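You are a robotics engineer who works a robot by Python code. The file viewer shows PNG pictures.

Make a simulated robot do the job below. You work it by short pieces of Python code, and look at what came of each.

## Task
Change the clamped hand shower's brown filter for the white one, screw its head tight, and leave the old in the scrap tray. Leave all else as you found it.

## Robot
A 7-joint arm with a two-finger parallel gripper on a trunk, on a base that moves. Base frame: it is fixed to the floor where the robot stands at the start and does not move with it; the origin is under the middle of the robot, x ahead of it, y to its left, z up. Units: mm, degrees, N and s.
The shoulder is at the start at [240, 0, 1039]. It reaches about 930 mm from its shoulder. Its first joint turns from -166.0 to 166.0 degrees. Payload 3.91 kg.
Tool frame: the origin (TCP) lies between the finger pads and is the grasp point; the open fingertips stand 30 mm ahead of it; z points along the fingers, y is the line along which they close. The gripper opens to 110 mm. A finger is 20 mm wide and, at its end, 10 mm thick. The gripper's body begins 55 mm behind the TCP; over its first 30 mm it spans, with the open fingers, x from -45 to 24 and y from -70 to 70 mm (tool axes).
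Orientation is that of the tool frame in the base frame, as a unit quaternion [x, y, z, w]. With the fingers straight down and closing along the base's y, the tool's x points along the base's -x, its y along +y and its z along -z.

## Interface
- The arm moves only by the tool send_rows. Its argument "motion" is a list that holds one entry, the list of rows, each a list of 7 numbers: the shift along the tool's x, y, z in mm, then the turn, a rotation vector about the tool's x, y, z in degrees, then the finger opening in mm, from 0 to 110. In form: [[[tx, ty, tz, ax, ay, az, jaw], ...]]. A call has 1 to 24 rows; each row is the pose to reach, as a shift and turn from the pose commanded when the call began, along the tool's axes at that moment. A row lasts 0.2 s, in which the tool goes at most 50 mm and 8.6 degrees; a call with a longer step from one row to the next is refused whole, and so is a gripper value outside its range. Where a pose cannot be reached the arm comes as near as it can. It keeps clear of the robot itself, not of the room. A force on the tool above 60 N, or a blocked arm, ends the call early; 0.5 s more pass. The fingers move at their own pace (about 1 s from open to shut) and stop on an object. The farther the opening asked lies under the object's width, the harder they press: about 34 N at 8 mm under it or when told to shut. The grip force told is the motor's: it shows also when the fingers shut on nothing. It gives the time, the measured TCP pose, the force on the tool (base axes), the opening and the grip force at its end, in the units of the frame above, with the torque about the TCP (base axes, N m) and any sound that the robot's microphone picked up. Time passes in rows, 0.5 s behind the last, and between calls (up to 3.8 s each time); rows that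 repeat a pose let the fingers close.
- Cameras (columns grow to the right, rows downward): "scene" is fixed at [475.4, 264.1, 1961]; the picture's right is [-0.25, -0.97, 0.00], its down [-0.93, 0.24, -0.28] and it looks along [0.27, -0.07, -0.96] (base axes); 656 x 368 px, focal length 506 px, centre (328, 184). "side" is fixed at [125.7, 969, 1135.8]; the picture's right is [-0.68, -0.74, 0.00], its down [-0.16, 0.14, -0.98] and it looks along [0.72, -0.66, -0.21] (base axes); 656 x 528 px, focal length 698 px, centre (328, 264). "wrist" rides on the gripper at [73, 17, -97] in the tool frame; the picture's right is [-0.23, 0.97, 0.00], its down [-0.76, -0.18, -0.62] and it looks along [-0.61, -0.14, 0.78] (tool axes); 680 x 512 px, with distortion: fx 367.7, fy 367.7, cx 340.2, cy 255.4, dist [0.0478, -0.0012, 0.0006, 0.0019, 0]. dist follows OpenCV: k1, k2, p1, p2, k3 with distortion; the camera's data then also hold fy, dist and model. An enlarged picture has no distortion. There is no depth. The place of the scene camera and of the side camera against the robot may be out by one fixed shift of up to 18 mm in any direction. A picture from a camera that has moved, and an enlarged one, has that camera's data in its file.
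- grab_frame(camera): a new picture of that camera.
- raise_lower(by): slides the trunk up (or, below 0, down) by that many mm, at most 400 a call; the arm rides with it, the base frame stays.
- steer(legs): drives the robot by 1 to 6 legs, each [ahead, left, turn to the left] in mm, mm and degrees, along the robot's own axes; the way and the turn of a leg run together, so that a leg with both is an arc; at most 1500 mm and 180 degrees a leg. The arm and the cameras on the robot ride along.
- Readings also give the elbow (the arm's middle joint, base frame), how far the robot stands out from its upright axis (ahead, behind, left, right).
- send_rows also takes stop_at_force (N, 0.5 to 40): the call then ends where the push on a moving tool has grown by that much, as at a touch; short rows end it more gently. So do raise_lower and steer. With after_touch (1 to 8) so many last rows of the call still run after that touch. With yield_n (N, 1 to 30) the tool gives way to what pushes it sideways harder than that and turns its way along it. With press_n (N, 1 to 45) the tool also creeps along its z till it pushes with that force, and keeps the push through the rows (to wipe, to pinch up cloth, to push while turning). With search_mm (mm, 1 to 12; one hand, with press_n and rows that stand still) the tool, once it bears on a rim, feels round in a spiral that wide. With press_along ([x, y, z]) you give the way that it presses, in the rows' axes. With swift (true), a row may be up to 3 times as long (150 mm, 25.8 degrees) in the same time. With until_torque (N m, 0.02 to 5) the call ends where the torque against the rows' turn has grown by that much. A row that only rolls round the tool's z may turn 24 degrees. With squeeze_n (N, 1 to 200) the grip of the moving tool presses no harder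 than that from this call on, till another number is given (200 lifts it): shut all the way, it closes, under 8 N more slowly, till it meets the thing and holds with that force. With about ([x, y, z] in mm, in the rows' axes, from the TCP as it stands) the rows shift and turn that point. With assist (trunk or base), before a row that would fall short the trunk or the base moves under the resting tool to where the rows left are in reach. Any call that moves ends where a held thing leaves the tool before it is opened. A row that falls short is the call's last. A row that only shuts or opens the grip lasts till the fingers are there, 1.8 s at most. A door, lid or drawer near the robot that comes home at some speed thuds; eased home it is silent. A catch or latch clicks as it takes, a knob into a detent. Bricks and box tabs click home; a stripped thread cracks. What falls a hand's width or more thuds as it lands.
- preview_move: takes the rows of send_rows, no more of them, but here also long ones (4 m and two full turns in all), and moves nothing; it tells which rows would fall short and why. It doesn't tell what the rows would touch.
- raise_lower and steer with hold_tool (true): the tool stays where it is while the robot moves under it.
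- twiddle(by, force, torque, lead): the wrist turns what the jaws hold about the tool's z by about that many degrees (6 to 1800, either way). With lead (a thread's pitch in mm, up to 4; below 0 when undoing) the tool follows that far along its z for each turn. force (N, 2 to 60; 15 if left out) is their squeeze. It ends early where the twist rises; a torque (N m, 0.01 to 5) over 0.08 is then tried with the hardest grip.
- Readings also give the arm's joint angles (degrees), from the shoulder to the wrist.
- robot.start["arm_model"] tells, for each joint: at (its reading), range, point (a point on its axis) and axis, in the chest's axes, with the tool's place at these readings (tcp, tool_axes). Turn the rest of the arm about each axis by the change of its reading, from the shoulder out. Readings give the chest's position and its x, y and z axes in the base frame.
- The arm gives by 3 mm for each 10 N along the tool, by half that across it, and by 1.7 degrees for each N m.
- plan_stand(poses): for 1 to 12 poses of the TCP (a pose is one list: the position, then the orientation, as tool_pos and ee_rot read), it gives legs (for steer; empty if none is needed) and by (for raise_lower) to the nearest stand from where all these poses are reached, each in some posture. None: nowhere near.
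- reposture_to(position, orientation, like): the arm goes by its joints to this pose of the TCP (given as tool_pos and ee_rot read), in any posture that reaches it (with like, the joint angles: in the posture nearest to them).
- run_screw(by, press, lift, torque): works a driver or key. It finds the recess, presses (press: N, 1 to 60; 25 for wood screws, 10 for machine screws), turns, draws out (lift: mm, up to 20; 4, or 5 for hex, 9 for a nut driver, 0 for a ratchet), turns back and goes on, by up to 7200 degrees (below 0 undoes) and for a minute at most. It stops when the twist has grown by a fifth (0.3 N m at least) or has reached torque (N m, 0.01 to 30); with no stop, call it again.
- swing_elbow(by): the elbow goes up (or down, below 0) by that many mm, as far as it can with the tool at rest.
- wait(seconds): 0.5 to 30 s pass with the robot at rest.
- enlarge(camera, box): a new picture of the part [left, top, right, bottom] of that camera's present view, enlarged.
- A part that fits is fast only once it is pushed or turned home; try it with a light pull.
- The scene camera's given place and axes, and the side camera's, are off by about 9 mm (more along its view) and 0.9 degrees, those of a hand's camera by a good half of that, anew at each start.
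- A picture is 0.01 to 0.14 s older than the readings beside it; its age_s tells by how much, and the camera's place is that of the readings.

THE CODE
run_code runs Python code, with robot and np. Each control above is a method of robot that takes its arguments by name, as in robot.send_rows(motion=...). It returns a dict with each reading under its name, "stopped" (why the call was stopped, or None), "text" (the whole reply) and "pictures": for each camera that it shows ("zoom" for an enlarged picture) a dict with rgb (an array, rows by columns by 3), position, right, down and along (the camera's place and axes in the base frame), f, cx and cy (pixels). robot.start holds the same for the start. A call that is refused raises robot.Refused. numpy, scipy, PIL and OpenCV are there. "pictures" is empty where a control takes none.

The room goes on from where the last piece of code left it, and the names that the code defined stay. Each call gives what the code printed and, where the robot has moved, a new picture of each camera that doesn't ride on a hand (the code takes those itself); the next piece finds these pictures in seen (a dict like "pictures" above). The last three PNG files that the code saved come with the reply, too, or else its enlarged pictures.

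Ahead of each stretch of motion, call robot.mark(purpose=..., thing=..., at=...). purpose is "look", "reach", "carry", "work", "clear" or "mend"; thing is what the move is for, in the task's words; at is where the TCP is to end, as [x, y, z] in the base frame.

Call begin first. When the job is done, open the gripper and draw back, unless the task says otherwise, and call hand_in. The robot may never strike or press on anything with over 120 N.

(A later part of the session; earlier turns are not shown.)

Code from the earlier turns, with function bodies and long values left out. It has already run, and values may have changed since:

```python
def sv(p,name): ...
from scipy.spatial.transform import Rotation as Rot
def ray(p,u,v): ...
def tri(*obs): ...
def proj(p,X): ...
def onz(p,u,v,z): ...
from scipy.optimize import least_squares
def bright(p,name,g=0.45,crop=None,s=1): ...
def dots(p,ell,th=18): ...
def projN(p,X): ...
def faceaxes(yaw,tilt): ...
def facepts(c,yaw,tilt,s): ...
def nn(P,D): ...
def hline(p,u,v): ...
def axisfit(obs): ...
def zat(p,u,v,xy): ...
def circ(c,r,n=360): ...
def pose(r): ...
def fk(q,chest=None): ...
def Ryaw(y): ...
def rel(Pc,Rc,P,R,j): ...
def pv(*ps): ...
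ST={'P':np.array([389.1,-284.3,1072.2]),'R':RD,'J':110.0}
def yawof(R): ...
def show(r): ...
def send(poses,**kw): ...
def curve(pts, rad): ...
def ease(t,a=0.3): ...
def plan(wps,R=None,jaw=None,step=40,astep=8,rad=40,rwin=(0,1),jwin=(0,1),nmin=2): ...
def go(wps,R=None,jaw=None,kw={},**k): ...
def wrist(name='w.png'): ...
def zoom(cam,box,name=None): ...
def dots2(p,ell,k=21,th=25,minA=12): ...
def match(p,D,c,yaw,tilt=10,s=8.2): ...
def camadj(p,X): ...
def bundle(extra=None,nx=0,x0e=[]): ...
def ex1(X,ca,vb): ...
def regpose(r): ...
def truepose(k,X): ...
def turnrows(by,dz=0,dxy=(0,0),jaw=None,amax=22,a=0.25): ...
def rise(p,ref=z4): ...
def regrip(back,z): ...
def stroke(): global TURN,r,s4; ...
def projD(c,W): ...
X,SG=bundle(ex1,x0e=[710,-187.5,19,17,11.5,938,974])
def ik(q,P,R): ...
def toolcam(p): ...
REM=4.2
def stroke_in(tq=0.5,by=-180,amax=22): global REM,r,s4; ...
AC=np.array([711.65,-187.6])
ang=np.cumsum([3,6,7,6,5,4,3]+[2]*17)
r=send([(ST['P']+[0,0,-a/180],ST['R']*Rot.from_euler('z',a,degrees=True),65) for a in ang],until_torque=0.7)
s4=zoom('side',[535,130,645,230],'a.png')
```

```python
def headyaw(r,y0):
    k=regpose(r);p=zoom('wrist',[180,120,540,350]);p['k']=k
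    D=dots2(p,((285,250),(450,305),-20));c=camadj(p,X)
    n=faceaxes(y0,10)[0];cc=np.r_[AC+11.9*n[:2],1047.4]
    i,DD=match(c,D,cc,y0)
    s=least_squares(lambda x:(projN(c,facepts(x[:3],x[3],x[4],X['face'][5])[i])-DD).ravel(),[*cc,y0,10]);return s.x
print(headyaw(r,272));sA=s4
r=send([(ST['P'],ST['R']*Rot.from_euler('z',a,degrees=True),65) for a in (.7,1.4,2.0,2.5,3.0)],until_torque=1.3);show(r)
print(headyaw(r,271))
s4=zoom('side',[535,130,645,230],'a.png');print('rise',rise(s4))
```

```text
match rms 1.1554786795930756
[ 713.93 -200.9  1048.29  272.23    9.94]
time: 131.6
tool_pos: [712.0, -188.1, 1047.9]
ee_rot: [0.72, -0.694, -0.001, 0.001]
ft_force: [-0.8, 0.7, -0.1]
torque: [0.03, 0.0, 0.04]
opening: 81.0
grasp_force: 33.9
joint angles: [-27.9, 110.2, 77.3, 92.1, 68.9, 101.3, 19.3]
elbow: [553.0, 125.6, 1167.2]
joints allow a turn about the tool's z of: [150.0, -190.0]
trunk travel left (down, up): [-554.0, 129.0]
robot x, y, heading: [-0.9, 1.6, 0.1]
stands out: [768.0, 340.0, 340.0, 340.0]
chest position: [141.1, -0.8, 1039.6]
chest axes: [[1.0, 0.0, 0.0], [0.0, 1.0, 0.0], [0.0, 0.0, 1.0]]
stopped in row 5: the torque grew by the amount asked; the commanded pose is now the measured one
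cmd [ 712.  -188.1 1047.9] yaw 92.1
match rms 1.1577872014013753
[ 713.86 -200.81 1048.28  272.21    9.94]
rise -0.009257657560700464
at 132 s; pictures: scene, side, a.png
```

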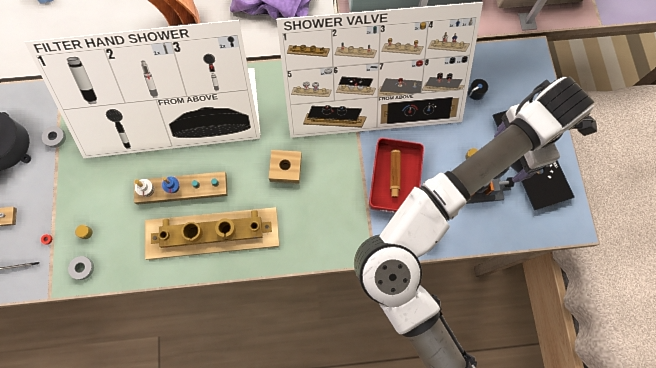

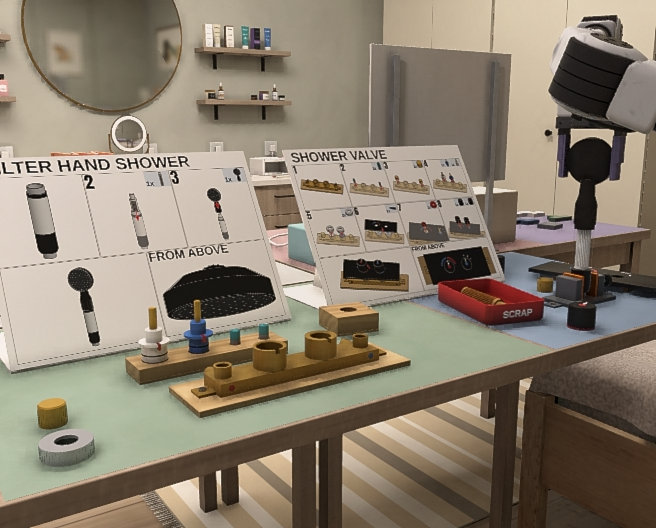

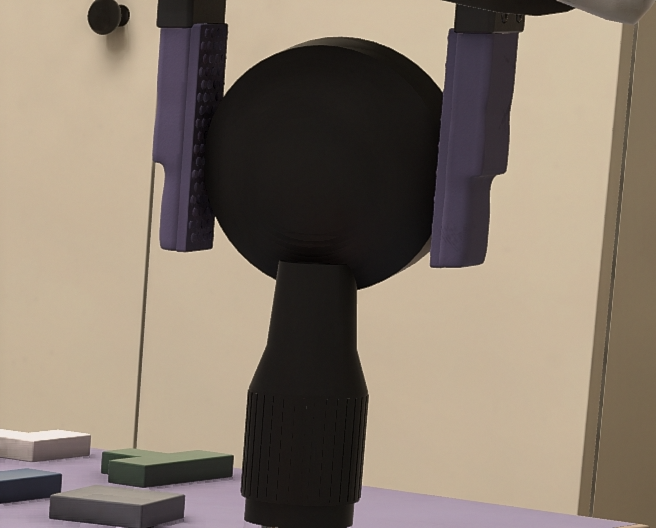

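```python
PE=[625.,-205.,1145.]
robot.mark(purpose='clear',thing="hand shower's head",at=PE)
ST['J']=110.
ps=[(ST['P'],ST['R'],110.)]+plan([[*ST['P'][:2],1145],PE],rad=35,step=35)
pr=robot.preview_move(motion=[[rel(ST['P'],ST['R'],*p) for p in ps]])['text'];print(len(ps),pr)
if 'every row' in pr:
    r=send(ps);show(r)
    s4=zoom('side',[535,130,645,230]);print('rise',rise(s4))
    zoom('side',[400,120,656,340],'a.png');w=wrist('b.png');zoom('scene',[250,110,600,270],'c.png')
```

```text
9 every row is in reach
time: 134.2
tool_pos: [625.5, -203.3, 1145.7]
ee_rot: [0.72, -0.693, -0.001, -0.001]
ft_force: [-0.4, -0.6, 0.6]
torque: [-0.01, 0.01, 0.04]
opening: 109.7
grasp_force: 0.0
joint angles: [-29.1, 119.2, 66.7, 95.7, 57.1, 107.2, 9.9]
elbow: [523.4, 121.5, 1226.7]
joints allow a turn about the tool's z of: [160.0, -180.0]
trunk travel left (down, up): [-554.0, 129.0]
robot x, y, heading: [-0.9, 1.6, 0.1]
stands out: [695.0, 340.0, 340.0, 340.0]
chest position: [141.1, -0.8, 1039.6]
chest axes: [[1.0, 0.0, 0.0], [0.0, 1.0, 0.0], [0.0, 0.0, 1.0]]
cmd [ 625. -205. 1145.] yaw 92.1
rise -0.021130886006957648
at 134 s; pictures: scene, side, a.png, b.png, c.png
```

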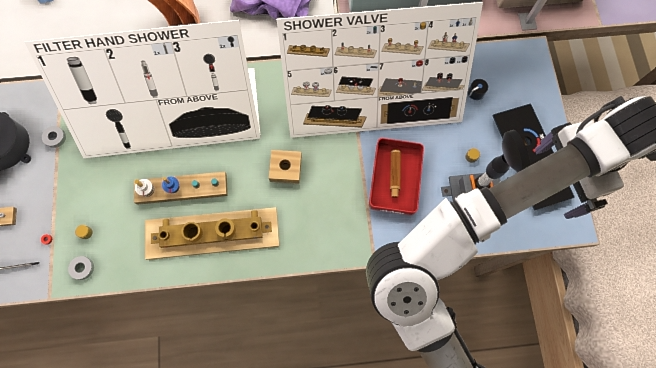

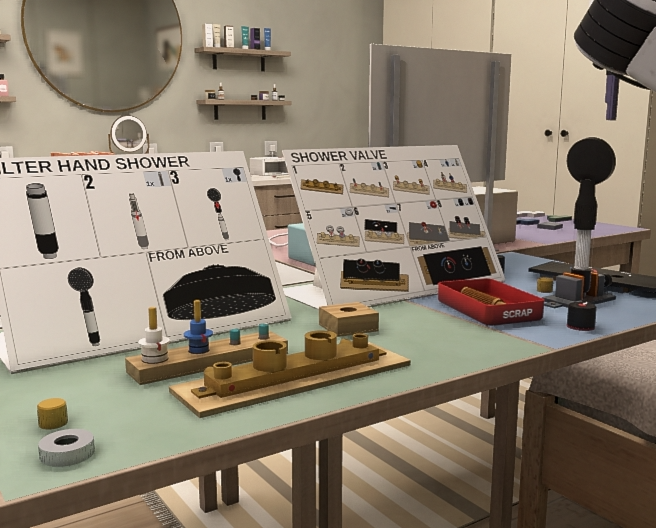

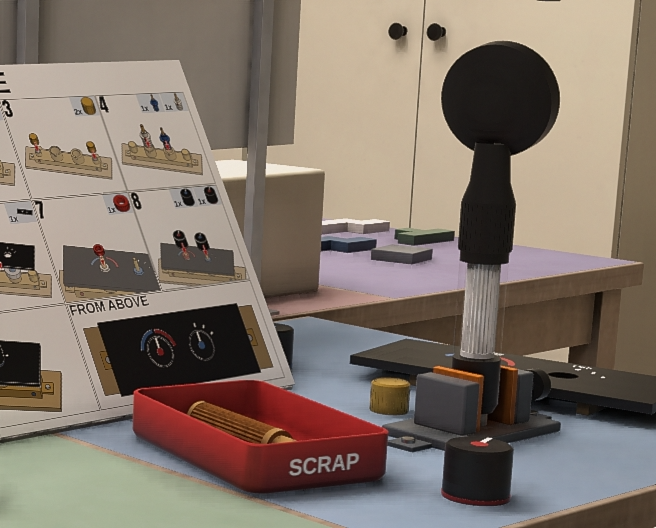

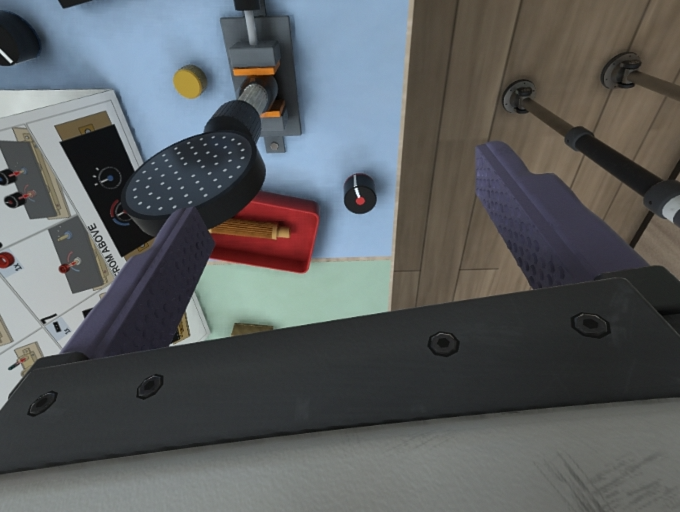

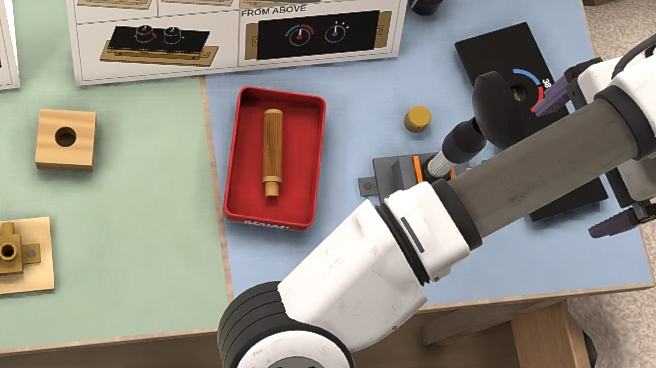

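Request:
hand_in()

```text
Handed in.
```

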